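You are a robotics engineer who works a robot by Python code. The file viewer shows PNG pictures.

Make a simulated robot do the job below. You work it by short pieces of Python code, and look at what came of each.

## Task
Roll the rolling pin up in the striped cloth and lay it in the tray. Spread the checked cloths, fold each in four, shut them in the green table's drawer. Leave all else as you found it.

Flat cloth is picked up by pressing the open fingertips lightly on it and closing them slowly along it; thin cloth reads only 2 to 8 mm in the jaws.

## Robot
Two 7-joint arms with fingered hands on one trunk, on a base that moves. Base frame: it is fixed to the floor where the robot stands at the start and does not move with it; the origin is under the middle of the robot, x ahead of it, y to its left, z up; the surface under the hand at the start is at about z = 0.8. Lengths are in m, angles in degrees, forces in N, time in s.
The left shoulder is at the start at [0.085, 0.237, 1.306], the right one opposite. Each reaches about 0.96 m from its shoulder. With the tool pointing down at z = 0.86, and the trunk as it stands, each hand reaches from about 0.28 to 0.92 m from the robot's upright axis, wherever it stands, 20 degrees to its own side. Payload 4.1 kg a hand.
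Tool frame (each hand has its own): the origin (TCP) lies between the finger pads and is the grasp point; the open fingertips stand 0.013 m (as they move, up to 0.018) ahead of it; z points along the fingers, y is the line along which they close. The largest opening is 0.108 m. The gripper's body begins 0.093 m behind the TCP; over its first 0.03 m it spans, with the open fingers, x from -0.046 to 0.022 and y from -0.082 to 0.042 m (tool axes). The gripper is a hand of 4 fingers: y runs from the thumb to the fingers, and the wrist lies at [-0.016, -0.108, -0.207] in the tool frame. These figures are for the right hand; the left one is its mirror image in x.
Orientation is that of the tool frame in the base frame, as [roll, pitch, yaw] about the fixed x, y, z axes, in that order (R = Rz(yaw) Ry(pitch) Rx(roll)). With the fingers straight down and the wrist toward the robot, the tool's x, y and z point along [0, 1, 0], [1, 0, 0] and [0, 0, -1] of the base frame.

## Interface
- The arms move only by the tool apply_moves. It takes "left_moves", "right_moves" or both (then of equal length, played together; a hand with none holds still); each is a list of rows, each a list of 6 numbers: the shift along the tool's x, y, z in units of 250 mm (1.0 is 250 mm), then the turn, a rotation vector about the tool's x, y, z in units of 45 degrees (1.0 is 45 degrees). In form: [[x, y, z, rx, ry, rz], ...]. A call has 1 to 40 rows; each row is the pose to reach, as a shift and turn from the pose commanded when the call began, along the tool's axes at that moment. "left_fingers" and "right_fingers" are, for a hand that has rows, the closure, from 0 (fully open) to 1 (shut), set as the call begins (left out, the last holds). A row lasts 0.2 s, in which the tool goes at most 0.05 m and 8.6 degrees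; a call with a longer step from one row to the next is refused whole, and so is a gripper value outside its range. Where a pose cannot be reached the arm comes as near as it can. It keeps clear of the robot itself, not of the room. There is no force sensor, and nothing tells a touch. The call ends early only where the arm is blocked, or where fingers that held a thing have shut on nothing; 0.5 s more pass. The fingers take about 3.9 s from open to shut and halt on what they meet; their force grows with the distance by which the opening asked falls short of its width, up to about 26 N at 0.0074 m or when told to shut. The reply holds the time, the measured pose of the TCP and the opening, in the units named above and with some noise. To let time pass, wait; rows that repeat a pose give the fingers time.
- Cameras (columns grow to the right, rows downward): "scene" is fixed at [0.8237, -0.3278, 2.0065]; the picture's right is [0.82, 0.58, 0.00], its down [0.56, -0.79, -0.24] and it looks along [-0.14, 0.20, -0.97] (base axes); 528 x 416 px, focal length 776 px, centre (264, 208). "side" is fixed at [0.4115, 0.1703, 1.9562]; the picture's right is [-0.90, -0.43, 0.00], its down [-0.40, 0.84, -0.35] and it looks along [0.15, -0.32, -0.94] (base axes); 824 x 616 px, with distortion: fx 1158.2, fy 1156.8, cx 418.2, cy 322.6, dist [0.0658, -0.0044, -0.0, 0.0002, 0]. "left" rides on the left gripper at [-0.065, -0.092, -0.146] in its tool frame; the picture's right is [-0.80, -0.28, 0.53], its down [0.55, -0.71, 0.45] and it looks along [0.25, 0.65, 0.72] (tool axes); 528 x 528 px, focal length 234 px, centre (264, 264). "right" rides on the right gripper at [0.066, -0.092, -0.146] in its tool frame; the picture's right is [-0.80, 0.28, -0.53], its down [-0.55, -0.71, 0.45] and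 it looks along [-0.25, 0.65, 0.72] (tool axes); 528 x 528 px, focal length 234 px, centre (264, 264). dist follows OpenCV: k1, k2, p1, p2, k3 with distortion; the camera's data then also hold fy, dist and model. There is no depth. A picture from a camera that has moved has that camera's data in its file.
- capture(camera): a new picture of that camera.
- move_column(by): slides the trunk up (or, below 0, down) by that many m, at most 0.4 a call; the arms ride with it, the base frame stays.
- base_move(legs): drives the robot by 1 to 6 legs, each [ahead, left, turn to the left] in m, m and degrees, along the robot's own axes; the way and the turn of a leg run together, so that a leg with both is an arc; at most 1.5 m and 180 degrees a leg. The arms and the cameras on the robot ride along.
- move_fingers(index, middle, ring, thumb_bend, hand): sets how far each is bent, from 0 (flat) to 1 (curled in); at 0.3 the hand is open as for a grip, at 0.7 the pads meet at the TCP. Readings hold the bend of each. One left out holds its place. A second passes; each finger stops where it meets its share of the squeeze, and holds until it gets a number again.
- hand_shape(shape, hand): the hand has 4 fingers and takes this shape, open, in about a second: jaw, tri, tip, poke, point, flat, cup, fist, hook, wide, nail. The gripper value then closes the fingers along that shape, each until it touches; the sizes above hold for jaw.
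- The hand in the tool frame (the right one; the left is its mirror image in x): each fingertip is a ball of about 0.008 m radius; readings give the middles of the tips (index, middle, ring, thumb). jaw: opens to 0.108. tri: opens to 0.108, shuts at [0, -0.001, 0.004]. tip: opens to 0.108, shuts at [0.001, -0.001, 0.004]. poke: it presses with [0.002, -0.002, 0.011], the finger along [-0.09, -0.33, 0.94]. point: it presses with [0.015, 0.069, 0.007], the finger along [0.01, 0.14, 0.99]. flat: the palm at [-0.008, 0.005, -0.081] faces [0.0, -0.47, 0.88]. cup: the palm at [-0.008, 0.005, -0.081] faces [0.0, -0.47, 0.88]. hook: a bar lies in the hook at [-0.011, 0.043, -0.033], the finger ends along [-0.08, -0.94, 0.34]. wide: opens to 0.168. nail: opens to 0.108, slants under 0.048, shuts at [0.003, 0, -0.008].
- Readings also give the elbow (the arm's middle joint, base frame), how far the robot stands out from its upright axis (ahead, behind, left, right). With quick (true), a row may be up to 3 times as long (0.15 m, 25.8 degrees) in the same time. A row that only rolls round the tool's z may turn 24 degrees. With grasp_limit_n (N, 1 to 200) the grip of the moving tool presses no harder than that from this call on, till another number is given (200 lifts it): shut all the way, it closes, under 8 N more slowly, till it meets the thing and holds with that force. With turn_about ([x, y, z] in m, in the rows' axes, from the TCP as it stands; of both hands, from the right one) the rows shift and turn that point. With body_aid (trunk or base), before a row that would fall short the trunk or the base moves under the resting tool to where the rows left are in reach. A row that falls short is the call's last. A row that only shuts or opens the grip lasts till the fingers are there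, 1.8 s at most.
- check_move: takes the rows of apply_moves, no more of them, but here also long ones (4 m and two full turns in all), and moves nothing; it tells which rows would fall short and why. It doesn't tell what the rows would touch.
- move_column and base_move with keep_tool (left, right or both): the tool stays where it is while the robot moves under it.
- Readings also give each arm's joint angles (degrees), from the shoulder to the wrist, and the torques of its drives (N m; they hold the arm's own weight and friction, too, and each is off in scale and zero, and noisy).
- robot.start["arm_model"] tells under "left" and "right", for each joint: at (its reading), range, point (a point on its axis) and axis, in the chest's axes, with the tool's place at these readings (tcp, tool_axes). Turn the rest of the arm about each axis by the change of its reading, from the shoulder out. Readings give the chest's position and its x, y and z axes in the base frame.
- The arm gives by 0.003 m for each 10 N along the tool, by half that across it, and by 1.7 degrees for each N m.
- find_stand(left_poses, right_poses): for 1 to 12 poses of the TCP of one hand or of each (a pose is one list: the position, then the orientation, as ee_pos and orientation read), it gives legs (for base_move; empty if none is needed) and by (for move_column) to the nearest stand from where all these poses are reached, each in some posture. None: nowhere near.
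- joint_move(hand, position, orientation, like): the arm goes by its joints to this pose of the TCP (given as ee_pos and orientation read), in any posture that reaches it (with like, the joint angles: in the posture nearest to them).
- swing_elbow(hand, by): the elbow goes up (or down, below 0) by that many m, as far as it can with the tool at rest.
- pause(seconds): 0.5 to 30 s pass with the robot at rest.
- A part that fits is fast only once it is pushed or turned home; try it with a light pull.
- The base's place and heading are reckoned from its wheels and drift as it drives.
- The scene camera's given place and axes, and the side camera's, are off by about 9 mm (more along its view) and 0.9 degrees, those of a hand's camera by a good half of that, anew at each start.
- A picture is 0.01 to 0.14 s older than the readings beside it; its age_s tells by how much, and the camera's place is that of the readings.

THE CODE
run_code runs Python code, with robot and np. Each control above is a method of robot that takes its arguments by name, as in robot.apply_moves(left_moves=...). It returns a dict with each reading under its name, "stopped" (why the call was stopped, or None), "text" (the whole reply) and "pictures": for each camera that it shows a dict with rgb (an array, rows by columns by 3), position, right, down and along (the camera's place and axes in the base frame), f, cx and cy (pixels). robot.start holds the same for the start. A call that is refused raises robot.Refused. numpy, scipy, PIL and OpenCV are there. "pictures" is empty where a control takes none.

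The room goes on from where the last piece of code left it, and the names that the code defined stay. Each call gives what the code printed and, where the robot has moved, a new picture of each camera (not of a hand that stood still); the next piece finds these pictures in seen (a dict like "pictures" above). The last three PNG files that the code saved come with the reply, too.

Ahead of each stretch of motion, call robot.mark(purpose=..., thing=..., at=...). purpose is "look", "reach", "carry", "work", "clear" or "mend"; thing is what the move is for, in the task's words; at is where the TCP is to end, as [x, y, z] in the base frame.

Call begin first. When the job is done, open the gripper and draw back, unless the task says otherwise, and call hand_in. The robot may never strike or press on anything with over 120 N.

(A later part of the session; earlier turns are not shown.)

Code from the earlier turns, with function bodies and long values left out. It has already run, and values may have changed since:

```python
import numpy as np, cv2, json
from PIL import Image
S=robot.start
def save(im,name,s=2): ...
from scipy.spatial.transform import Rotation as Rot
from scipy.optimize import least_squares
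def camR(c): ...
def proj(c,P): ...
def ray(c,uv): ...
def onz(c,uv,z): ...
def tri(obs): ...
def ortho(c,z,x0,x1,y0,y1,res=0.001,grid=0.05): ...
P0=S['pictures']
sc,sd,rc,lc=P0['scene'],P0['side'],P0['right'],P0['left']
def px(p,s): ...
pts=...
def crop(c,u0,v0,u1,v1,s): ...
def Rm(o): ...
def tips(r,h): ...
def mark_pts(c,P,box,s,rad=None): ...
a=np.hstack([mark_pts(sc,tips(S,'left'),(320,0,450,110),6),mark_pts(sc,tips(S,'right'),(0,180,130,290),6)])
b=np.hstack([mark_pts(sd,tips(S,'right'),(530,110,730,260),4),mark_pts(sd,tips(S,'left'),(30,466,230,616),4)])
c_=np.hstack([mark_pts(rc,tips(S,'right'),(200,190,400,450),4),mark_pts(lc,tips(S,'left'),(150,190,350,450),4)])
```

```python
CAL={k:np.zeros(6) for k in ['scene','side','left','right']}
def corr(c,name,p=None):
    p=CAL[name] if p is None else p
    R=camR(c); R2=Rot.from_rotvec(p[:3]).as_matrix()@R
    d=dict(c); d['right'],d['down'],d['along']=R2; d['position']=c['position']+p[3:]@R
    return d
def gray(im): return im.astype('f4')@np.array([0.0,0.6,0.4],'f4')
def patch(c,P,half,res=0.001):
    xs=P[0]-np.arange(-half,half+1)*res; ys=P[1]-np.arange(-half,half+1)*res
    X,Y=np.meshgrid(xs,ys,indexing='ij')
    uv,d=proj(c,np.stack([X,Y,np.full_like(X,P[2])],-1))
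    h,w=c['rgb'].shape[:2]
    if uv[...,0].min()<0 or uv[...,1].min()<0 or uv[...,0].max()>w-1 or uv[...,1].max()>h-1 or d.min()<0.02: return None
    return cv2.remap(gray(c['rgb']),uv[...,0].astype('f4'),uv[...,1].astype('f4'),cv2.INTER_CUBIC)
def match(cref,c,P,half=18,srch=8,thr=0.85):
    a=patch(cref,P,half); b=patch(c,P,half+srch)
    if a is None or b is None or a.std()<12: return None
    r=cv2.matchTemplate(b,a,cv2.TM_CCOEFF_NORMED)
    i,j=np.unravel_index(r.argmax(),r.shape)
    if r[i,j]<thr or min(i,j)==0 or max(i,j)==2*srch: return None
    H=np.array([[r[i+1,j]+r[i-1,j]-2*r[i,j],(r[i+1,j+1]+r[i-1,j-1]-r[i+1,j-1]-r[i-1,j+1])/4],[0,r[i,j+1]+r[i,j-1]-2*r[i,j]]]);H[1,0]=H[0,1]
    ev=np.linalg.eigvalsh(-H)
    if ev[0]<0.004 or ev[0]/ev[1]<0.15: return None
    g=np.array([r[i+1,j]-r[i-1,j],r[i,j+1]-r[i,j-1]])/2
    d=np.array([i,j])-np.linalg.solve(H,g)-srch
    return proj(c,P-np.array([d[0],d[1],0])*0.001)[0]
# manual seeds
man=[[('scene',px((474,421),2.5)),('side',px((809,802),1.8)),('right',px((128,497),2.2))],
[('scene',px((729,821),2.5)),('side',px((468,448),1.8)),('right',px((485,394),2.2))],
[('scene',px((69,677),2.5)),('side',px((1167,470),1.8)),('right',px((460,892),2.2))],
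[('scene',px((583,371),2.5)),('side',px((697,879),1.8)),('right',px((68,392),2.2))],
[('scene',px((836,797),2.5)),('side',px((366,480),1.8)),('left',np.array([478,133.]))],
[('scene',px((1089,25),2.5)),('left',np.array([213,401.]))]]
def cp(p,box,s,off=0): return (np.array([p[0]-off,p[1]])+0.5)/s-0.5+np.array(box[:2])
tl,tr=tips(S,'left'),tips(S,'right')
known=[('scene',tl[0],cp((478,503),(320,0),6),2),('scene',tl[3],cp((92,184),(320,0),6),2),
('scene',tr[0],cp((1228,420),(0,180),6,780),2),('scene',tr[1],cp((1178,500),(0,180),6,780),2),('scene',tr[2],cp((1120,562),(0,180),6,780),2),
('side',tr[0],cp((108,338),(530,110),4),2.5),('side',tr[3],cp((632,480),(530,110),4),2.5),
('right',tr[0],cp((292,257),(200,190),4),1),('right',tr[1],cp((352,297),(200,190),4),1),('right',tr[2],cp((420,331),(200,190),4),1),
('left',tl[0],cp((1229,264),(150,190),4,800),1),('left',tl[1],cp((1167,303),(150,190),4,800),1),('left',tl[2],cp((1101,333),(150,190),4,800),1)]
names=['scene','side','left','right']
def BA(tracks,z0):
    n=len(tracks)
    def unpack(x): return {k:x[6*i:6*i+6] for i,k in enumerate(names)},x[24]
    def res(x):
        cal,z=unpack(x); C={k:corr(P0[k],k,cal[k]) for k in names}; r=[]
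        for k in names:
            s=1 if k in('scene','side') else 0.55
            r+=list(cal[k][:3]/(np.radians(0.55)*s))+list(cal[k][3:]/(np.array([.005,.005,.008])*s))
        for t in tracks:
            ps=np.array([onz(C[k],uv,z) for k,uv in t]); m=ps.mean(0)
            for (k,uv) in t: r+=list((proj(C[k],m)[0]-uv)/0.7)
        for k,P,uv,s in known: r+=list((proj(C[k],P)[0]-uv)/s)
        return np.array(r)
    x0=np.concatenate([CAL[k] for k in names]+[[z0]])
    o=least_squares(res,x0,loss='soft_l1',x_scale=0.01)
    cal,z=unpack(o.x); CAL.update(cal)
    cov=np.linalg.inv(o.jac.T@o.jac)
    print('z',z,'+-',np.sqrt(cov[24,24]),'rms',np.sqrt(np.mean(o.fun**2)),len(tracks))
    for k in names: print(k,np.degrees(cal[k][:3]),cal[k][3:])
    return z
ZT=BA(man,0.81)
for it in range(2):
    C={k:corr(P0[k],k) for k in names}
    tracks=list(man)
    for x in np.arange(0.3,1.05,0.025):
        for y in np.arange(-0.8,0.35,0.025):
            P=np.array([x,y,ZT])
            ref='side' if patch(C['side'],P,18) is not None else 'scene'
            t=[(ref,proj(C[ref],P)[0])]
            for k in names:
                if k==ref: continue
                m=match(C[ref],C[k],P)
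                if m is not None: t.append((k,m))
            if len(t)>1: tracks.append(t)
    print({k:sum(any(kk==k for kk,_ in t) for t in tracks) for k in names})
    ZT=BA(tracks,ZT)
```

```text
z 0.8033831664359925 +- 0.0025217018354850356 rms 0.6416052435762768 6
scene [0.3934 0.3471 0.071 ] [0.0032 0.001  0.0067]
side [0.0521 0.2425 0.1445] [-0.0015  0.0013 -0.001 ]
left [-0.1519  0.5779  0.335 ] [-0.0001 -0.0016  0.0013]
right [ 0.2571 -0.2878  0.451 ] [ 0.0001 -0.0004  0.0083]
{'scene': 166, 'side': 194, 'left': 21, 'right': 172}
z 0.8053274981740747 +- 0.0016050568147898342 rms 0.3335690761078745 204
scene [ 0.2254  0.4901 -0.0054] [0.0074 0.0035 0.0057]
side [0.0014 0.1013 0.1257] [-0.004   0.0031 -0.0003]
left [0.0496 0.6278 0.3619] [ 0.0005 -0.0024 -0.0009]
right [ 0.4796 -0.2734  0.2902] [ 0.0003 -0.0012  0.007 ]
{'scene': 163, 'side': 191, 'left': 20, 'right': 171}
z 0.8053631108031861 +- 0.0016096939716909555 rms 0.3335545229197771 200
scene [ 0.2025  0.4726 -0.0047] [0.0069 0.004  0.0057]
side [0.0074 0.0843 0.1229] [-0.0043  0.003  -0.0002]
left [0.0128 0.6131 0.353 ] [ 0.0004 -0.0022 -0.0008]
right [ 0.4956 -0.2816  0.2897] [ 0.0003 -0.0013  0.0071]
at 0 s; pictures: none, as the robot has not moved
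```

```python
C={k:corr(P0[k],k) for k in names}
e=[onz(C['scene'],px(p,2.5),0.803) for p in [(1089,25),(820,177),(460,385),(150,567)]]
print(np.array(e))
d=e[0]-e[-1]; TH=np.arctan2(d[1],d[0])-np.pi/2; print(np.degrees(TH))
RT=Rot.from_euler('z',TH).as_matrix()
def t2b(p): return np.asarray(p,float)@RT.T
def b2t(p): return np.asarray(p,float)@RT
print(b2t(np.array(e)))
def orthoT(c,z,u0,u1,v0,v1,res=0.001,grid=0.05):
    c=dict(c)
    for k in ['position','right','down','along']: c[k]=b2t(c[k])
    return ortho(c,z,u0,u1,v0,v1,res,grid)
a=orthoT(C['scene'],ZT,0.35,1.25,-0.75,0.7); b=orthoT(C['side'],ZT,0.35,1.25,-0.75,0.7)
r_=orthoT(C['right'],ZT,0.35,1.25,-0.75,0.7); l_=orthoT(C['left'],ZT,0.35,1.25,-0.75,0.7)
def comp(cs,z,u0,u1,v0,v1,res=0.001,grid=0.05):
    out=None
    for c in cs:
        im=orthoT(c,z,u0,u1,v0,v1,res,grid); m=orthoT(dict(c,rgb=np.full_like(c['rgb'],255)),z,u0,u1,v0,v1,res,0).min(2)>250
        if out is None: out=im
        else: out[m]=im[m]
    return out
Image.fromarray(comp([C['right'],C['side'],C['scene']],ZT,0.35,1.25,-0.75,0.7)).save('a.png')
Image.fromarray(l_).save('b.png')
```

```text
[[ 0.6894  0.3547  0.803 ]
 [ 0.6034  0.1586  0.803 ]
 [ 0.4952 -0.0951  0.803 ]
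 [ 0.4074 -0.305   0.803 ]]
-23.137454931029758
[[ 0.4945  0.597   0.803 ]
 [ 0.4926  0.383   0.803 ]
 [ 0.4927  0.1071  0.803 ]
 [ 0.4945 -0.1204  0.803 ]]
at 0 s; pictures: a.png, b.png
```

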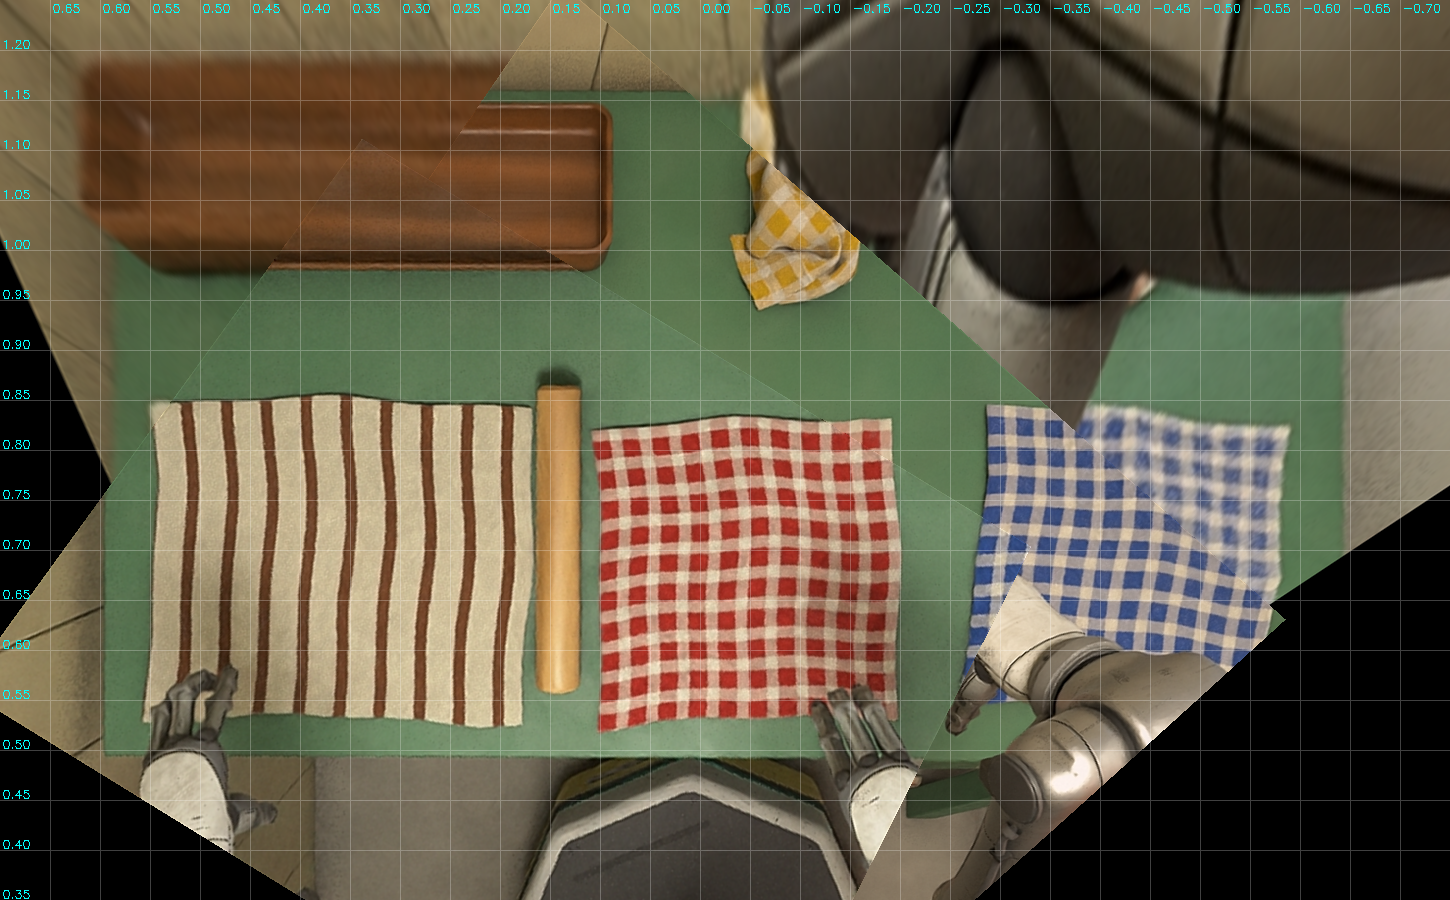

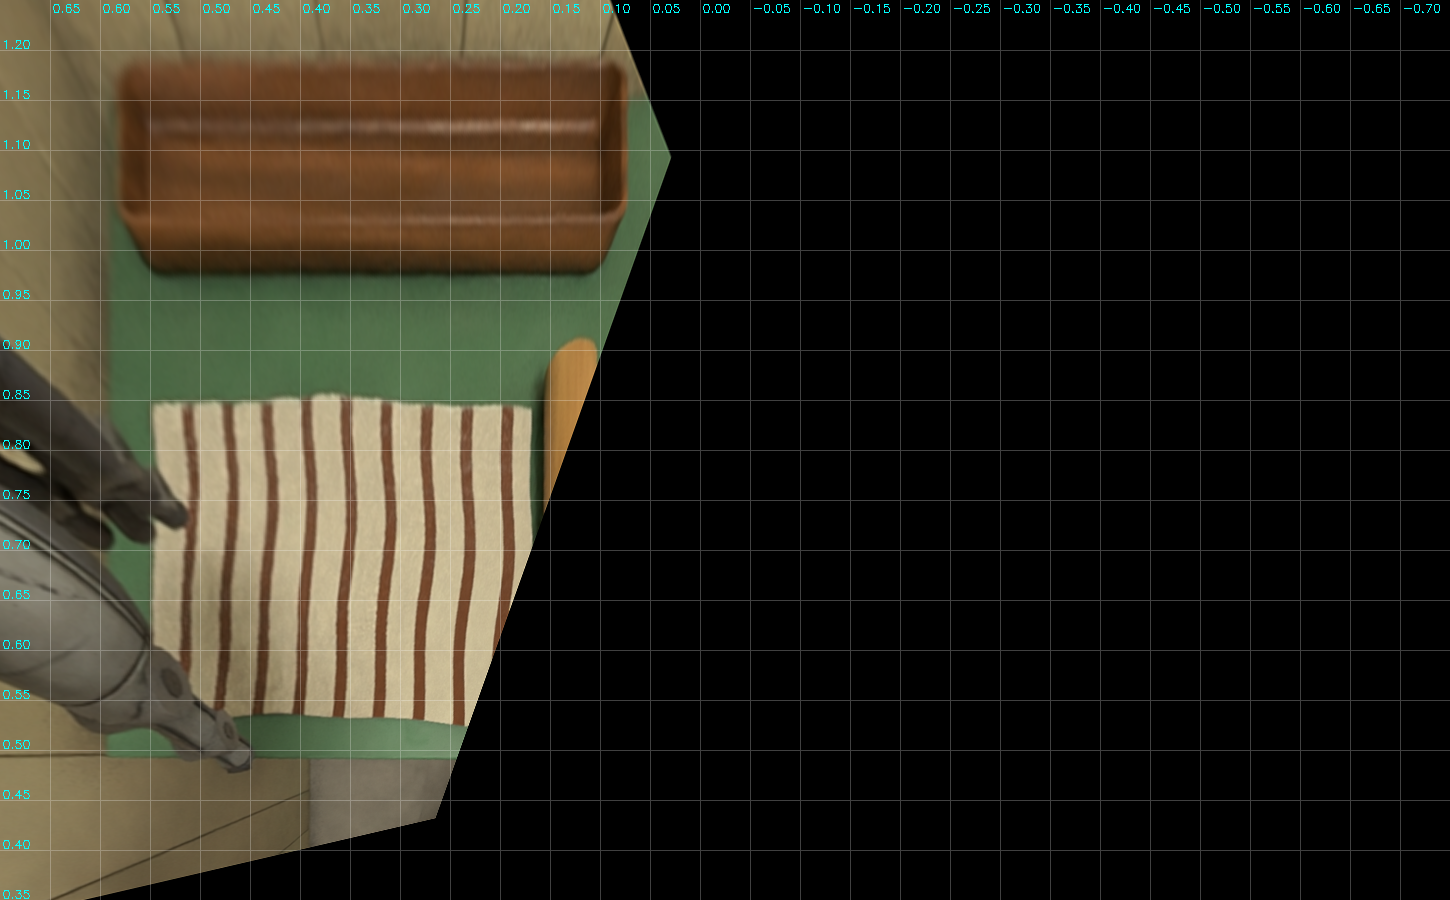

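```python
AM=S['arm_model']
def fk(h,q):
    m=AM[h]; R=np.eye(3); t=np.zeros(3); pts=[];axs=[]
    for i in range(7):
        p=np.array(m['point'][i]); a=np.array(m['axis'][i]); a=a/np.linalg.norm(a)
        pts.append(R@p+t); axs.append(R@a)
        Ri=Rot.from_rotvec(a*np.radians(q[i]-m['at'][i])).as_matrix()
        t=t+R@(p-Ri@p); R=R@Ri
    return R@np.array(m['tcp'])+t, R@np.array(m['tool_axes']).T, np.array(pts),np.array(axs)
def Rz(a): return Rot.from_euler('z',a,degrees=True).as_matrix()
R0=np.array([[0,1,0],[1,0,0],[0,0,-1.]]).T
def RTool(yaw=0,pitch=0,roll=0):
    # table frame; yaw: turn to left; pitch>0: fingers point forward (towards tool +y); roll about tool y
    return Rz(yaw)@R0@Rot.from_euler('x',-pitch,degrees=True).as_matrix()@Rot.from_euler('y',roll,degrees=True).as_matrix()
def ik(h,p,R,q0,w=0.002,qn=None):
    lo,hi=np.array(AM[h]['range']).T; qn=q0 if qn is None else qn
    def f(q):
        pp,RR,_,_=fk(h,q)
        return np.concatenate([(pp-p)*10,Rot.from_matrix(RR@R.T).as_rotvec()*2,w*np.radians(q-qn)])
    o=least_squares(f,np.clip(q0,lo+.1,hi-.1),bounds=(lo,hi))
    return o.x,np.linalg.norm(o.fun[:3])/10,np.degrees(np.linalg.norm(o.fun[3:6])/2)
def sim(h,stand,poses,q0,zc=1.3003,show=True):
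    # stand (u,v,heading) in table frame; poses list of (p,R) in table frame
    Rs=Rz(stand[2]); o=np.array([stand[0],stand[1],zc]); q=np.array(q0,float); out=[]
    for p,R in poses:
        q,ep,er=ik(h,Rs.T@(np.array(p)-o),Rs.T@R,q,w=0.02)
        _,_,pts,_=fk(h,q); W=pts@Rs.T+o
        out.append((q,ep,er,W))
        if show: print(h[0],np.round(p,3),'err %.3f %.1f'%(ep,er),'q',np.round(q).astype(int),'elb',np.round(W[3],3),'wr',np.round(W[5],3))
    return out
print(RTool(0,28)[:,2])
qL=S['left_joint angles'];qR=S['right_joint angles']
for st in [(0.15,0.05,15),(0.2,0.08,10),(0.2,0.1,0)]:
    print(st)
    sim('left',st,[((0.6,0.45,0.95),RTool()),((0.55,0.46,0.82),RTool()),((0.68,0.46,0.84),RTool()),((0.65,0.45,0.85),RTool(0,28)),((0.9,0.45,0.85),RTool(0,28)),((0.87,0.363,0.83),RTool()),((1.05,0.33,0.84),RTool(0,10))],qL)
    sim('right',st,[((0.71,0.142,0.95),RTool(90)),((0.71,0.142,0.82),RTool(90)),((0.63,0.363,0.83),RTool()),((0.55,0.26,0.82),RTool()),((0.68,0.26,0.84),RTool()),((0.65,0.27,0.85),RTool(0,28)),((0.9,0.27,0.85),RTool(0,28))],qR)
```

```text
[ 0.4695  0.     -0.8829]
(0.15, 0.05, 15)
l [0.6  0.45 0.95] err 0.000 0.0 q [ 26  66 -49 130  30 -63  56] elb [0.208 0.655 1.161] wr [0.492 0.466 1.157]
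l [0.55 0.46 0.82] err 0.000 0.0 q [ 11  61 -52 120  13 -50  55] elb [0.147 0.627 1.099] wr [0.442 0.476 1.027]
l [0.68 0.46 0.84] err 0.000 0.0 q [ 28  52 -54 105  26 -53  49] elb [0.261 0.607 1.092] wr [0.572 0.476 1.047]
l [0.65 0.45 0.85] err 0.000 0.0 q [  0  38 -31 107  -9 -29  46] elb [0.125 0.52  0.987] wr [0.457 0.466 0.982]
l [0.9  0.45 0.85] err 0.000 0.0 q [ 35  23 -38  61   3 -19  41] elb [0.372 0.467 1.025] wr [0.707 0.466 0.982]
l [0.87  0.363 0.83 ] err 0.000 0.0 q [ 44  19 -44  65  26 -54  30] elb [0.427 0.438 1.056] wr [0.762 0.379 1.037]
l [1.05 0.33 0.84] err 0.051 5.5 q [  73    2 -147   18   84   -3   74] elb [0.524 0.32  1.156] wr [0.844 0.339 1.032]
r [0.71  0.142 0.95 ] err 0.000 0.0 q [  27    0  -10  110   38 -107  -36] elb [ 0.468 -0.09   0.97 ] wr [0.726 0.034 1.157]
r [0.71  0.142 0.82 ] err 0.000 0.0 q [ 19   1 -14  97  36 -90 -47] elb [ 0.427 -0.111  0.948] wr [0.726 0.034 1.027]
r [0.63  0.363 0.83 ] err 0.000 0.0 q [ 25 -23 -46  65 -32 -85  72] elb [0.373 0.05  0.992] wr [0.522 0.347 1.037]
r [0.55 0.26 0.82] err 0.000 0.0 q [  6 -12 -56  92 -37 -92  68] elb [ 0.301 -0.045  0.935] wr [0.442 0.244 1.027]
r [0.68 0.26 0.84] err 0.000 0.0 q [ 21 -11 -43  84 -26 -89  63] elb [ 0.394 -0.026  0.958] wr [0.572 0.244 1.047]
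r [0.65 0.27 0.85] err 0.000 0.0 q [ 17  -5 -62  81 -52 -84  84] elb [ 0.377 -0.067  0.94 ] wr [0.457 0.254 0.982]
r [0.9  0.27 0.85] err 0.000 0.0 q [ 43  -3 -50  46 -36 -59  92] elb [ 0.52  -0.019  1.03 ] wr [0.707 0.254 0.982]
(0.2, 0.08, 10)
l [0.6  0.45 0.95] err 0.000 0.0 q [ 13  74 -47 141  20 -64  66] elb [0.24  0.694 1.183] wr [0.492 0.466 1.157]
l [0.55 0.46 0.82] err 0.000 0.0 q [ -2  66 -50 128   1 -51  65] elb [0.175 0.663 1.119] wr [0.442 0.476 1.027]
l [0.68 0.46 0.84] err 0.000 0.0 q [ 18  59 -52 117  17 -55  59] elb [0.286 0.652 1.102] wr [0.572 0.476 1.047]
l [0.65 0.45 0.85] err 0.000 0.0 q [-12  40 -29 115 -21 -29  56] elb [0.133 0.55  1.   ] wr [0.457 0.466 0.982]
l [0.9  0.45 0.85] err 0.000 0.0 q [ 23  31 -36  79  -7 -27  52] elb [0.376 0.523 1.002] wr [0.707 0.466 0.982]
l [0.87  0.363 0.83 ] err 0.000 0.0 q [ 35  28 -45  85  20 -61  41] elb [0.445 0.502 1.031] wr [0.762 0.379 1.037]
l [1.05 0.33 0.84] err 0.000 0.0 q [ 61   7 -57  24  34 -26  35] elb [0.581 0.348 1.127] wr [0.907 0.346 1.025]
r [0.71  0.142 0.95 ] err 0.000 0.0 q [  23   -2  -16  117   39 -110  -35] elb [ 0.475 -0.083  0.956] wr [0.726 0.034 1.157]
r [0.71  0.142 0.82 ] err 0.000 0.0 q [ 14   0 -20 104  35 -92 -47] elb [ 0.429 -0.107  0.936] wr [0.726 0.034 1.027]
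r [0.63  0.363 0.83 ] err 0.000 0.0 q [ 17 -23 -56  73 -34 -88  71] elb [0.38  0.05  0.975] wr [0.522 0.347 1.037]
r [0.55 0.26 0.82] err 0.000 0.0 q [  1 -10 -65  97 -39 -94  68] elb [ 0.31  -0.047  0.928] wr [0.442 0.244 1.027]
r [0.68 0.26 0.84] err 0.000 0.0 q [ 15 -11 -51  90 -28 -91  62] elb [ 0.401 -0.026  0.945] wr [0.572 0.244 1.047]
r [0.65 0.27 0.85] err 0.000 0.0 q [ 13  -4 -70  86 -54 -86  84] elb [ 0.389 -0.068  0.931] wr [0.457 0.254 0.982]
r [0.9  0.27 0.85] err 0.000 0.0 q [ 38  -3 -55  58 -37 -64  89] elb [ 0.535 -0.032  1.004] wr [0.707 0.254 0.982]
(0.2, 0.1, 0)
l [0.6  0.45 0.95] err 0.000 0.1 q [ 43  96 -98 144  -4 -52 104] elb [0.351 0.714 1.338] wr [0.492 0.467 1.157]
l [0.55 0.46 0.82] err 0.000 0.0 q [  27   84 -100  128  -27  -51  117] elb [0.354 0.711 1.249] wr [0.442 0.476 1.027]
l [0.68 0.46 0.84] err 0.000 0.0 q [ 43  80 -99 120  -5 -44 108] elb [0.419 0.693 1.256] wr [0.572 0.476 1.047]
l [0.65 0.45 0.85] err 0.000 0.0 q [ 27  77 -97 116 -52 -63 134] elb [0.376 0.698 1.207] wr [0.457 0.466 0.982]
l [0.9  0.45 0.85] err 0.000 0.0 q [ 47  61 -92  84 -35 -38 134] elb [0.498 0.632 1.183] wr [0.707 0.466 0.982]
l [0.87  0.363 0.83 ] err 0.000 0.0 q [  70   54 -116   94   16  -37  111] elb [0.588 0.569 1.259] wr [0.762 0.379 1.037]
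l [1.05 0.33 0.84] err 0.000 0.0 q [  70   33 -115   53   25  -20  105] elb [0.638 0.451 1.204] wr [0.907 0.346 1.025]
r [0.71  0.142 0.95 ] err 0.000 0.0 q [  27   -6  -20  110   39 -109  -39] elb [ 0.46  -0.071  0.97 ] wr [0.726 0.034 1.157]
r [0.71  0.142 0.82 ] err 0.000 0.0 q [ 19  -4 -24  97  36 -92 -50] elb [ 0.418 -0.091  0.948] wr [0.726 0.034 1.027]
r [0.63  0.363 0.83 ] err 0.000 0.0 q [ 21 -23 -67  71 -25 -88  74] elb [0.388 0.044 0.982] wr [0.522 0.347 1.037]
r [0.55 0.26 0.82] err 0.000 0.0 q [  8  -8 -75  96 -31 -96  71] elb [ 0.325 -0.054  0.929] wr [0.442 0.244 1.027]
r [0.68 0.26 0.84] err 0.000 0.0 q [ 21 -10 -61  88 -20 -91  66] elb [ 0.41  -0.036  0.956] wr [0.572 0.244 1.047]
r [0.65 0.27 0.85] err 0.000 0.0 q [ 19  -5 -80  85 -47 -87  86] elb [ 0.395 -0.071  0.942] wr [0.457 0.254 0.982]
r [0.9  0.27 0.85] err 0.000 0.0 q [ 44  -8 -66  50 -31 -61  94] elb [ 0.526 -0.024  1.031] wr [0.707 0.254 0.982]
at 0 s; pictures: none, as the robot has not moved
```

```python
def ik_elb(h,p,R,q0,ez):
    lo,hi=np.array(AM[h]['range']).T
    def f(q):
        pp,RR,pts,_=fk(h,q)
        return np.concatenate([(pp-p)*10,Rot.from_matrix(RR@R.T).as_rotvec()*2,[0.5*(pts[3][2]-ez)]])
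    o=least_squares(f,np.clip(q0,lo+.1,hi-.1),bounds=(lo,hi)); return o.x
p,R,_,_=fk('left',qL); q=np.array(qL)
for ez in [1.08,1.04,1.0,0.98,0.96,0.95]:
    q=ik_elb('left',p,R,q,ez-1.3003); print(ez,np.round(q),fk('left',q)[2][3]+[0,0,1.3003])
    if ez==0.98: qL2=q.copy()
for st in [(0.2,0.08,10),(0.2,0.1,5),(0.22,0.1,15)]:
    print(st)
    sim('left',st,[((0.75,0.25,0.95),RTool(-40)),((0.71,0.142,0.9),RTool(-90)),((0.71,0.142,0.82),RTool(-90)),((0.66,0.25,0.88),RTool(-45)),((0.63,0.363,0.83),RTool()),((0.55,0.46,0.82),RTool()),((0.68,0.46,0.84),RTool()),((0.6,0.45,0.85),RTool(0,28)),((0.9,0.45,0.85),RTool(0,28)),((0.87,0.363,0.83),RTool()),((1.05,0.33,0.84),RTool(0,10))],qL2)
def pose6(p,R): return list(t2b(p))+list(Rot.from_matrix(RT@R).as_euler('xyz',degrees=True))
print(robot.find_stand(left_poses=[pose6(p,R) for p,R in [((0.71,0.142,0.82),RTool(-90)),((0.55,0.46,0.82),RTool()),((0.9,0.45,0.85),RTool(0,28)),((1.05,0.33,0.84),RTool(0,10))]],
 right_poses=[pose6(p,R) for p,R in [((0.55,0.26,0.82),RTool()),((0.9,0.27,0.85),RTool(0,28))]])['text'])
```

```text
1.08 [ 41.  35. -47. 108.  23. -86.  60.] [0.3431 0.4077 1.08  ]
1.04 [ 36.  27. -38. 107.  17. -90.  51.] [0.3268 0.3701 1.04  ]
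1.0 [ 32.  15. -26. 104.   8. -94.  37.] [0.3063 0.3042 1.    ]
0.98 [ 30.  -1. -11. 101.  -6. -94.  18.] [0.2868 0.2073 0.9811]
0.96 [ 30.  -1. -11. 101.  -6. -94.  18.] [0.2868 0.2073 0.981 ]
0.95 [ 30.  -1. -11. 101.  -6. -94.  18.] [0.2867 0.2073 0.981 ]
(0.2, 0.08, 10)
l [0.75 0.25 0.95] err 0.000 0.0 q [ 23   4 -17 115  26 -98 -13] elb [0.403 0.364 0.958] wr [0.677 0.332 1.157]
l [0.71  0.142 0.9  ] err 0.000 0.0 q [  27    3  -26  104   50 -102  -46] elb [0.429 0.352 0.971] wr [0.726 0.25  1.107]
l [0.71  0.142 0.82 ] err 0.000 0.0 q [ 24   3 -28  95  48 -92 -54] elb [0.407 0.353 0.959] wr [0.726 0.25  1.027]
l [0.66 0.25 0.88] err 0.000 0.0 q [  6  -1 -17 123  22 -97 -27] elb [0.298 0.325 0.922] wr [0.595 0.338 1.087]
l [0.63  0.363 0.83 ] err 0.000 0.0 q [ -7  -9  -7 123  -4 -81  -9] elb [0.226 0.265 0.921] wr [0.522 0.379 1.037]
l [0.55 0.46 0.82] err 0.000 0.0 q [-14   1   4 130  13 -80 -15] elb [0.159 0.322 0.921] wr [0.442 0.476 1.027]
l [0.68 0.46 0.84] err 0.000 0.0 q [  4   2   3 115   9 -83 -10] elb [0.283 0.352 0.92 ] wr [0.572 0.476 1.047]
l [0.6  0.45 0.85] err 0.000 0.0 q [-22   0   3 129  25 -47 -25] elb [0.113 0.302 0.932] wr [0.407 0.466 0.982]
l [0.9  0.45 0.85] err 0.000 0.0 q [ 21  -1   8  84  13 -40 -17] elb [0.394 0.34  0.952] wr [0.707 0.466 0.982]
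l [0.87  0.363 0.83 ] err 0.000 0.0 q [ 29  -8   4  79  -5 -69  -4] elb [0.44  0.296 0.979] wr [0.762 0.379 1.037]
l [1.05 0.33 0.84] err 0.001 0.1 q [ 62   1 -28  15  19 -26  20] elb [0.587 0.315 1.137] wr [0.907 0.346 1.025]
(0.2, 0.1, 5)
l [0.75 0.25 0.95] err 0.000 0.0 q [ 20   5 -15 119  25 -99 -11] elb [0.41  0.377 0.951] wr [0.677 0.332 1.157]
l [0.71  0.142 0.9  ] err 0.000 0.0 q [  25    5  -24  108   49 -101  -43] elb [0.437 0.365 0.964] wr [0.726 0.25  1.107]
l [0.71  0.142 0.82 ] err 0.000 0.0 q [ 21   5 -27  99  46 -92 -51] elb [0.413 0.368 0.952] wr [0.726 0.25  1.027]
l [0.66 0.25 0.88] err 0.000 0.0 q [  3   0 -16 126  20 -97 -25] elb [0.299 0.339 0.919] wr [0.595 0.338 1.087]
l [0.63  0.363 0.83 ] err 0.000 0.0 q [-10  -9  -6 125  -6 -80  -8] elb [0.222 0.276 0.922] wr [0.522 0.379 1.037]
l [0.55 0.46 0.82] err 0.000 0.0 q [-19   0   5 133  11 -79 -13] elb [0.15  0.335 0.927] wr [0.442 0.476 1.027]
l [0.68 0.46 0.84] err 0.000 0.0 q [  0   2   5 119   8 -83  -8] elb [0.279 0.365 0.917] wr [0.572 0.476 1.047]
l [0.6  0.45 0.85] err 0.000 0.0 q [-27  -1   3 131  23 -44 -22] elb [0.104 0.317 0.942] wr [0.407 0.466 0.982]
l [0.9  0.45 0.85] err 0.000 0.0 q [ 17   0   9  89  11 -41 -14] elb [0.391 0.351 0.942] wr [0.707 0.466 0.982]
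l [0.87  0.363 0.83 ] err 0.000 0.0 q [ 25  -7   6  84  -6 -71  -2] elb [0.44  0.305 0.967] wr [0.762 0.379 1.037]
l [1.05 0.33 0.84] err 0.000 0.0 q [ 52  -1   3  33  -4 -37  11] elb [0.577 0.319 1.086] wr [0.907 0.346 1.025]
(0.22, 0.1, 15)
l [0.75 0.25 0.95] err 0.000 0.0 q [ 24   0 -24 115  24 -98 -12] elb [0.404 0.374 0.959] wr [0.677 0.332 1.157]
l [0.71  0.142 0.9  ] err 0.000 0.0 q [  28   -1  -32  103   49 -101  -45] elb [0.431 0.362 0.973] wr [0.726 0.25  1.107]
l [0.71  0.142 0.82 ] err 0.000 0.0 q [ 25   0 -35  94  47 -91 -53] elb [0.41  0.363 0.961] wr [0.726 0.25  1.027]
l [0.66 0.25 0.88] err 0.000 0.0 q [  6  -3 -24 122  20 -96 -26] elb [0.297 0.334 0.923] wr [0.595 0.338 1.087]
l [0.63  0.363 0.83 ] err 0.000 0.0 q [ -8 -10 -15 122  -7 -80  -8] elb [0.222 0.274 0.923] wr [0.522 0.379 1.037]
l [0.55 0.46 0.82] err 0.000 0.0 q [-15   1  -4 130  10 -80 -14] elb [0.154 0.331 0.922] wr [0.442 0.476 1.027]
l [0.68 0.46 0.84] err 0.000 0.0 q [  4   0  -4 115   6 -83  -8] elb [0.28  0.361 0.92 ] wr [0.572 0.476 1.047]
l [0.6  0.45 0.85] err 0.000 0.0 q [-23   1  -6 129  21 -45 -22] elb [0.106 0.316 0.934] wr [0.407 0.466 0.982]
l [0.9  0.45 0.85] err 0.000 0.0 q [ 20  -4   1  84  10 -39 -14] elb [0.389 0.353 0.951] wr [0.707 0.466 0.982]
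l [0.87  0.363 0.83 ] err 0.000 0.0 q [ 28 -11  -2  79  -6 -69  -2] elb [0.437 0.308 0.979] wr [0.762 0.379 1.037]
l [1.05 0.33 0.84] err 0.001 0.1 q [ 64  -3 -45  16  26 -25  28] elb [0.585 0.33  1.136] wr [0.906 0.346 1.025]
legs: [[0.375, 0.0, 0.0], [0.0, 0.0, -15.0]]
by: 0.0
at 0 s; pictures: scene, side
```

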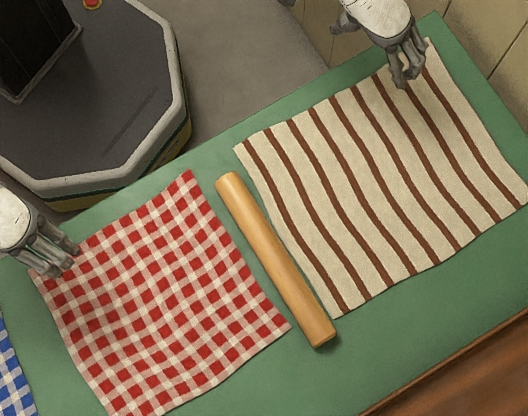

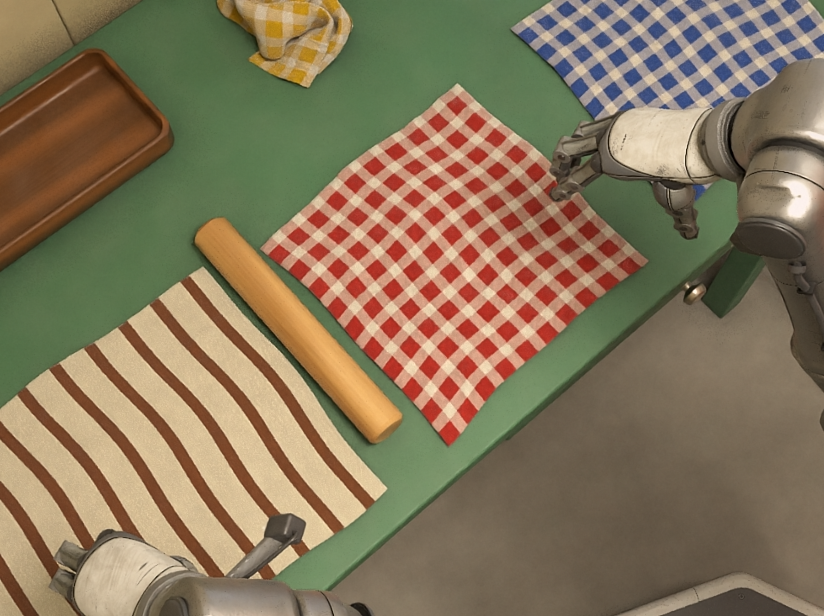

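```python
from scipy.spatial.transform import Slerp
from scipy.interpolate import CubicSpline, PchipInterpolator
OFF=np.zeros(3)   # true table frame = Rz(OFF[2]) * told table frame + OFF[:2]
def told2T(p,R=None):
    q=Rz(OFF[2])@b2t(p)+np.array([OFF[0],OFF[1],0])
    return q if R is None else (q,Rz(OFF[2])@RT.T@R)
def T2told(p,R=None):
    q=t2b(Rz(-OFF[2])@(np.asarray(p,float)-np.array([OFF[0],OFF[1],0])))
    return q if R is None else (q,RT@Rz(-OFF[2])@R)
LAST=dict(S); CMD={}; LOG=[]
def meas(h,r=None):
    r=LAST if r is None else r
    return np.array(r[h+'_ee_pos']),Rm(r[h+'_orientation'])
def sync(hs=('left','right')):
    for h in hs: CMD[h]=meas(h)
sync()
def cur(h): return told2T(*CMD[h])
def tipsT(h): return np.array([told2T(p) for p in tips(LAST,h)])
def standT():
    x,y,a=LAST['robot x, y, heading']; p=told2T(np.array([x,y,0.])); return np.array([p[0],p[1],a-np.degrees(TH)+OFF[2]])
def upd(r):
    LAST.update({k:v for k,v in r.items()}); LOG.append({k:v for k,v in r.items() if k not in('pictures',)})
    if r.get('stopped'): print('STOPPED:',r['stopped'])
    return r
def rep(hs=('left','right'),tp=False):
    print('t',LAST['t'],'stand',np.round(standT(),3),'chest z',LAST['chest position'][2])
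    for h in hs:
        p,R=told2T(*meas(h)); pc,Rc=cur(h)
        print(h,'p',np.round(p,4),'err mm',np.round((p-pc)*1000,1),'deg',np.round(np.degrees(Rot.from_matrix(R@Rc.T).as_rotvec()),1),'gap',LAST[h+'_finger_gap'],'bend',LAST[h+'_bend'],'elb',np.round(told2T(np.array(LAST[h+'_elbow'])),3))
        print('   q',LAST[h+'_joint angles'],'tq',LAST[h+'_joint torques'])
        if tp: print('   tips',LAST[h+'_fingertips'],'z',np.round(tipsT(h)[:,2],4))
def path(start,wps,v=0.04,w=7.0,n=None,ease=True,smooth=True):
    """dense smooth path through waypoints [(p,R),..] in table frame -> list of poses, one per row"""
    P=np.array([start[0]]+[np.asarray(a[0],float) for a in wps]); Rs=Rot.from_matrix([start[1]]+[a[1] for a in wps])
    seg=np.maximum(np.linalg.norm(np.diff(P,axis=0),axis=1)/v,np.degrees((Rs[:-1].inv()*Rs[1:]).magnitude())/w)+1e-6
    s=np.concatenate([[0],np.cumsum(seg)])
    f=PchipInterpolator(s,P,axis=0) if (smooth and len(P)>2) else (lambda t:np.stack([np.interp(t,s,P[:,i]) for i in range(3)],-1))
    sl=Slerp(s,Rs)
    d=np.linspace(0,s[-1],400); Pd=f(d); Rd=sl(np.clip(d,0,s[-1]))
    L=np.concatenate([[0],np.cumsum(np.maximum(np.linalg.norm(np.diff(Pd,axis=0),axis=1)/v,np.degrees((Rd[:-1].inv()*Rd[1:]).magnitude())/w)+1e-9)])
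    if n is None: n=max(1,int(np.ceil(L[-1]+(1.5 if ease and L[-1]>1.5 else 0))))
    wt=np.ones(n)
    if ease and n>=4: wt[0]=0.55; wt[-1]=0.35; wt[-2]=0.8
    t=np.interp(np.cumsum(wt)/wt.sum()*L[-1],L,d); t=np.clip(t,0,s[-1])
    return list(zip(f(t),sl(t).as_matrix()))
def torows(h,poses):
    p0,R0_=CMD[h]; rows=[]
    for p,R in poses:
        pb,Rb=T2told(p,R)
        rows.append([float(x) for x in list(R0_.T@(pb-p0)/0.25)+list(np.degrees(Rot.from_matrix(R0_.T@Rb).as_rotvec())/45)])
    return rows
def play(L=None,R=None,lf=None,rf=None,check=False,**kw):
    a={}; D={'left':L,'right':R}
    n=max(len(x) for x in D.values() if x is not None)
    for h,x in D.items():
        if x is not None:
            x=list(x)+[x[-1]]*(n-len(x)); D[h]=x; a[h+'_moves']=torows(h,x)
    if check:
        r=robot.check_move(**a); print(r['text']); return r
    if lf is not None: a['left_fingers']=float(lf)
    if rf is not None: a['right_fingers']=float(rf)
    r=upd(robot.apply_moves(**a,**kw))
    for h,x in D.items():
        if x is not None:
            CMD[h]=T2told(*x[-1])
            if r['stopped'] or np.linalg.norm(CMD[h][0]-meas(h)[0])>0.012:
                print('!! off',h,np.round(meas(h)[0]-CMD[h][0],4)); print(r['text'][:400]); CMD[h]=meas(h)
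    return r
def go(L=None,R=None,lf=None,rf=None,v=0.04,w=7.0,n=None,check=False,hold=0,**kw):
    D={'left':L,'right':R}
    if n is None: n=max(len(path(cur(h),x,v,w)) for h,x in D.items() if x is not None)
    Q={h:(path(cur(h),x,v,w,n) if x is not None else None) for h,x in D.items()}
    for h in Q:
        if Q[h] is not None: Q[h]+= [Q[h][-1]]*hold
    return play(Q['left'],Q['right'],lf,rf,check,**kw)
def mark(purpose,thing,p): robot.mark(purpose=purpose,thing=thing,at=[float(x) for x in T2told(p)])
def leg_to(u,v,hd):
    s=standT(); th=np.radians(hd-s[2]); d=Rz(-s[2])[:2,:2]@(np.array([u,v])-s[:2])
    M=np.eye(2) if abs(th)<1e-4 else np.array([[np.sin(th),-(1-np.cos(th))],[1-np.cos(th),np.sin(th)]])/th
    a=np.linalg.solve(M,d); return [float(a[0]),float(a[1]),float(hd-s[2])]
def drive(u,v,hd,**kw):
    r=upd(robot.base_move(legs=[leg_to(u,v,hd)],**kw)); sync(); return r
def camT(c,name):
    c=corr(c,name); d=dict(c)
    if name in('left','right'):
        d['position']=told2T(c['position']); M=Rz(OFF[2])@RT.T
    else:
        d['position']=b2t(c['position']); M=RT.T
    for k in ['right','down','along']: d[k]=M@c[k]
    return d
def cap(name):
    r=robot.capture(camera=name); return camT(r['pictures'][name],name)
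CT0={k:camT(P0[k],k) for k in names}
mark('reach','rolling pin',(0.71,0.142,0.9))
upd(robot.swing_elbow(hand='left',by=-0.10)); rep()
if told2T(np.array(LAST['left_elbow']))[1]<0.47:
    r=drive(0.2,0.1,8); print(r['text'][:200]); rep()
```

```text
t 1.1 stand [ 0.003 -0.001 23.137] chest z 1.3005
left p [0.559  0.3961 0.9689] err mm [ 0.3 -0.5  0.2] deg [-0.4  0.1 -0. ] gap 0.1076 bend [0.3, 0.3, 0.3, 0.3] elb [0.161 0.425 1.011]
   q [33.2, 19.4, -29.6, 105.1, 11.5, -92.5, 41.6] tq [21.08, 3.92, 4.97, 7.02, -1.27, 0.59, 0.07]
right p [ 0.5453 -0.13    0.9987] err mm [-0.2 -0.4  0.3] deg [-0.   0.1  0. ] gap 0.1079 bend [0.3, 0.3, 0.3, 0.3] elb [ 0.257 -0.207  0.928]
   q [7.7, 7.4, 8.8, 143.8, 10.4, -114.7, 2.2] tq [6.14, 2.55, 1.31, 4.27, -0.77, 1.0, -0.13]
t: 3.5
left_ee_pos: [0.9066, -0.0204, 0.9691]
left_orientation: [-179.9, 0.0, 74.8]
left_finger_gap: 0.1076
left_shape: jaw
left_bend: [0.3, 0.3, 0.3, 0.3]
left_fingertips: [[-0.0086, 0.0606, 0.004], 
t 3.5 stand [0.202 0.103 8.037] chest z 1.3004
left p [0.8417 0.3375 0.9691] err mm [0. 0. 0.] deg [0. 0. 0.] gap 0.1076 bend [0.3, 0.3, 0.3, 0.3] elb [0.465 0.469 1.011]
   q [33.3, 19.5, -29.9, 105.1, 11.4, -92.6, 41.7] tq [21.67, 3.12, 5.27, 6.0, -1.27, 0.75, 0.07]
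right p [ 0.6908 -0.1667  0.9988] err mm [0. 0. 0.] deg [0. 0. 0.] gap 0.1079 bend [0.3, 0.3, 0.3, 0.3] elb [ 0.392 -0.165  0.928]
   q [7.7, 7.4, 8.8, 143.8, 10.5, -114.7, 2.2] tq [6.36, 2.77, 1.3, 4.14, -0.7, 1.04, -0.12]
at 4 s; pictures: scene, right, left, side
```

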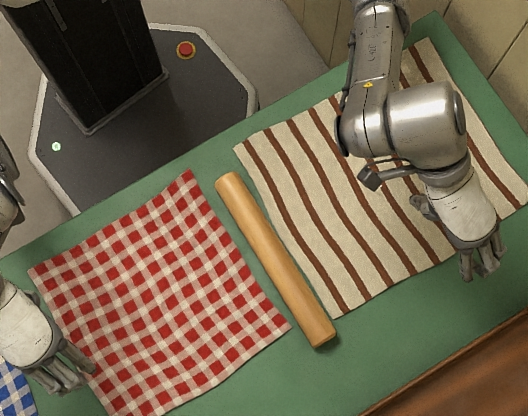

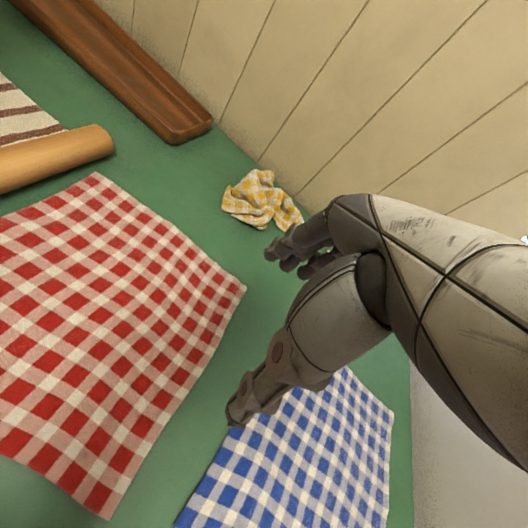

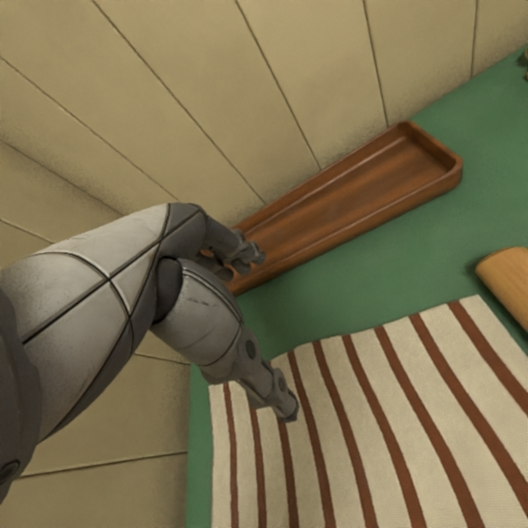

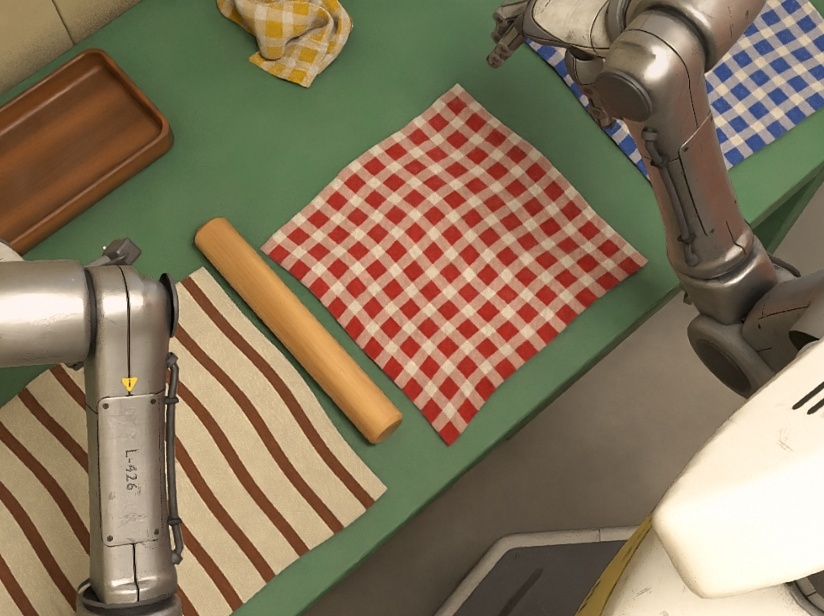

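```python
VIEWS=[(k,P0[k],0) for k in names]   # (name, raw cam, stand)
OFFS={0:np.zeros(3),1:np.zeros(3)}
def camV(v,cal=None,offs=None):
    name,c,s=v; cal=CAL if cal is None else cal; offs=OFFS if offs is None else offs
    c=corr(c,name,cal[name]); d=dict(c); o=offs[s] if name in('left','right') else np.zeros(3)
    M=Rz(o[2])@RT.T; d['position']=M@c['position']+np.array([o[0],o[1],0])
    for k in ['right','down','along']: d[k]=M@c[k]
    return d
def rays(c,uv):
    x=(uv[:,0]-c['cx'])/c['f']; y=(uv[:,1]-c['cy'])/c.get('fy',c['f'])
    if 'dist' in c:
        k=c['dist']; x0,y0=x,y
        for _ in range(6):
            r2=x*x+y*y; d=1+k[0]*r2+k[1]*r2*r2; x=x0/d;y=y0/d
    return np.stack([x,y,np.ones_like(x)],1)@camR(c)
def onzs(c,uv,z):
    d=rays(c,uv); return c['position']+d*((z-c['position'][2])/d[:,2])[:,None]
def findtracks(vs,refs=(1,0),step=0.02,srch=8,box=(0.5,0.9,-0.6,0.58)):
    Cs={i:camV(VIEWS[i]) for i in set(vs)|set(refs)}; T=[]
    for x in np.arange(box[0],box[1],step):
        for y in np.arange(box[2],box[3],step):
            P=np.array([x,y,ZT])
            for ref in refs:
                if patch(Cs[ref],P,18) is None: continue
                for i in vs:
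                    if i==ref: continue
                    m=match(Cs[ref],Cs[i],P,srch=srch)
                    if m is not None: T.append((ref,i,*proj(Cs[ref],P)[0],*m))
                break
    return T
def BA2(T,verbose=True):
    global ZT
    T=np.array(T); st=[s for s in OFFS if s>0]; pairs={}
    for a,b in set(map(tuple,T[:,:2].astype(int))): pairs[(a,b)]=T[(T[:,0]==a)&(T[:,1]==b),2:]
    def unpack(x):
        o={0:np.zeros(3)}; o.update({s:x[25+3*i:28+3*i]*np.array([1,1,57.3]) for i,s in enumerate(st)})
        return {k:x[6*i:6*i+6] for i,k in enumerate(names)},x[24],o
    def res(x,det=False):
        cal,z,o=unpack(x); Cs={i:camV(VIEWS[i],cal,o) for i in set(T[:,:2].astype(int).ravel())|{0,1,2,3}}; r=[]
        for k in names:
            s=1 if k in('scene','side') else 0.55
            r+=[cal[k][:3]/(np.radians(0.55)*s),cal[k][3:]/(np.array([.005,.005,.008])*s)]
        for s in st: r.append(o[s]/np.array([0.02,0.02,1.5]))
        for (a,b),t in pairs.items():
            e=(proj(Cs[b],onzs(Cs[a],t[:,:2],z))[0]-t[:,2:])
            if det: print((a,b),VIEWS[b][0],len(t),'rms px',np.round(np.sqrt((e**2).mean()),2))
            r.append(e.ravel()/0.8)
        for k,P,uv,s in known: r.append((proj(Cs[names.index(k)],b2t(P))[0]-uv)/s)
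        return np.concatenate(r)
    x0=np.concatenate([CAL[k] for k in names]+[[ZT]]+[OFFS[s]/np.array([1,1,57.3]) for s in st])
    o=least_squares(res,x0,loss='soft_l1',x_scale=0.01)
    cal,z,of=unpack(o.x); CAL.update(cal); OFFS.update(of); ZT=z
    if verbose:
        res(o.x,True); cov=np.linalg.inv(o.jac.T@o.jac)
        print('z',z,'+-',np.sqrt(cov[24,24]),OFFS)
        for k in names: print(k,np.degrees(cal[k][:3]),cal[k][3:])
VIEWS+=[('left',seen['left'],1),('right',seen['right'],1)]
for it in range(2):
    TR=findtracks([0,2,3,4,5]); BA2(TR,it==1)
OFF[:]=OFFS[1]
CV=[camV(v) for v in VIEWS]
Image.fromarray(ortho(CV[5],ZT,0.45,1.25,-0.75,0.4)).save('a.png')
Image.fromarray(np.hstack([ortho(CV[i],0.822,0.52,0.92,0.07,0.22,0.0004,0.02) for i in [0,1,3,5]])).save('b.png')
```

```text
(np.int64(1), np.int64(2)) left 21 rms px 0.51
(np.int64(0), np.int64(4)) left 3 rms px 0.39
(np.int64(1), np.int64(5)) right 202 rms px 0.26
(np.int64(0), np.int64(3)) right 6 rms px 0.28
(np.int64(1), np.int64(4)) left 22 rms px 0.68
(np.int64(0), np.int64(2)) left 17 rms px 0.22
(np.int64(1), np.int64(0)) scene 243 rms px 0.21
(np.int64(1), np.int64(3)) right 267 rms px 0.23
z 0.8056623600960333 +- 0.0014930062392069017 {0: array([0., 0., 0.]), 1: array([-0.0077, -0.0021,  0.0032])}
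scene [ 0.165   0.5181 -0.0193] [0.0082 0.0046 0.0051]
side [-0.0257  0.2168  0.1285] [-0.0015  0.0037 -0.0011]
left [0.0643 0.6937 0.4252] [ 0.0008 -0.0025 -0.0009]
right [ 0.4196 -0.3035  0.3065] [ 0.0001 -0.001   0.0068]
at 4 s; pictures: a.png, b.png
```

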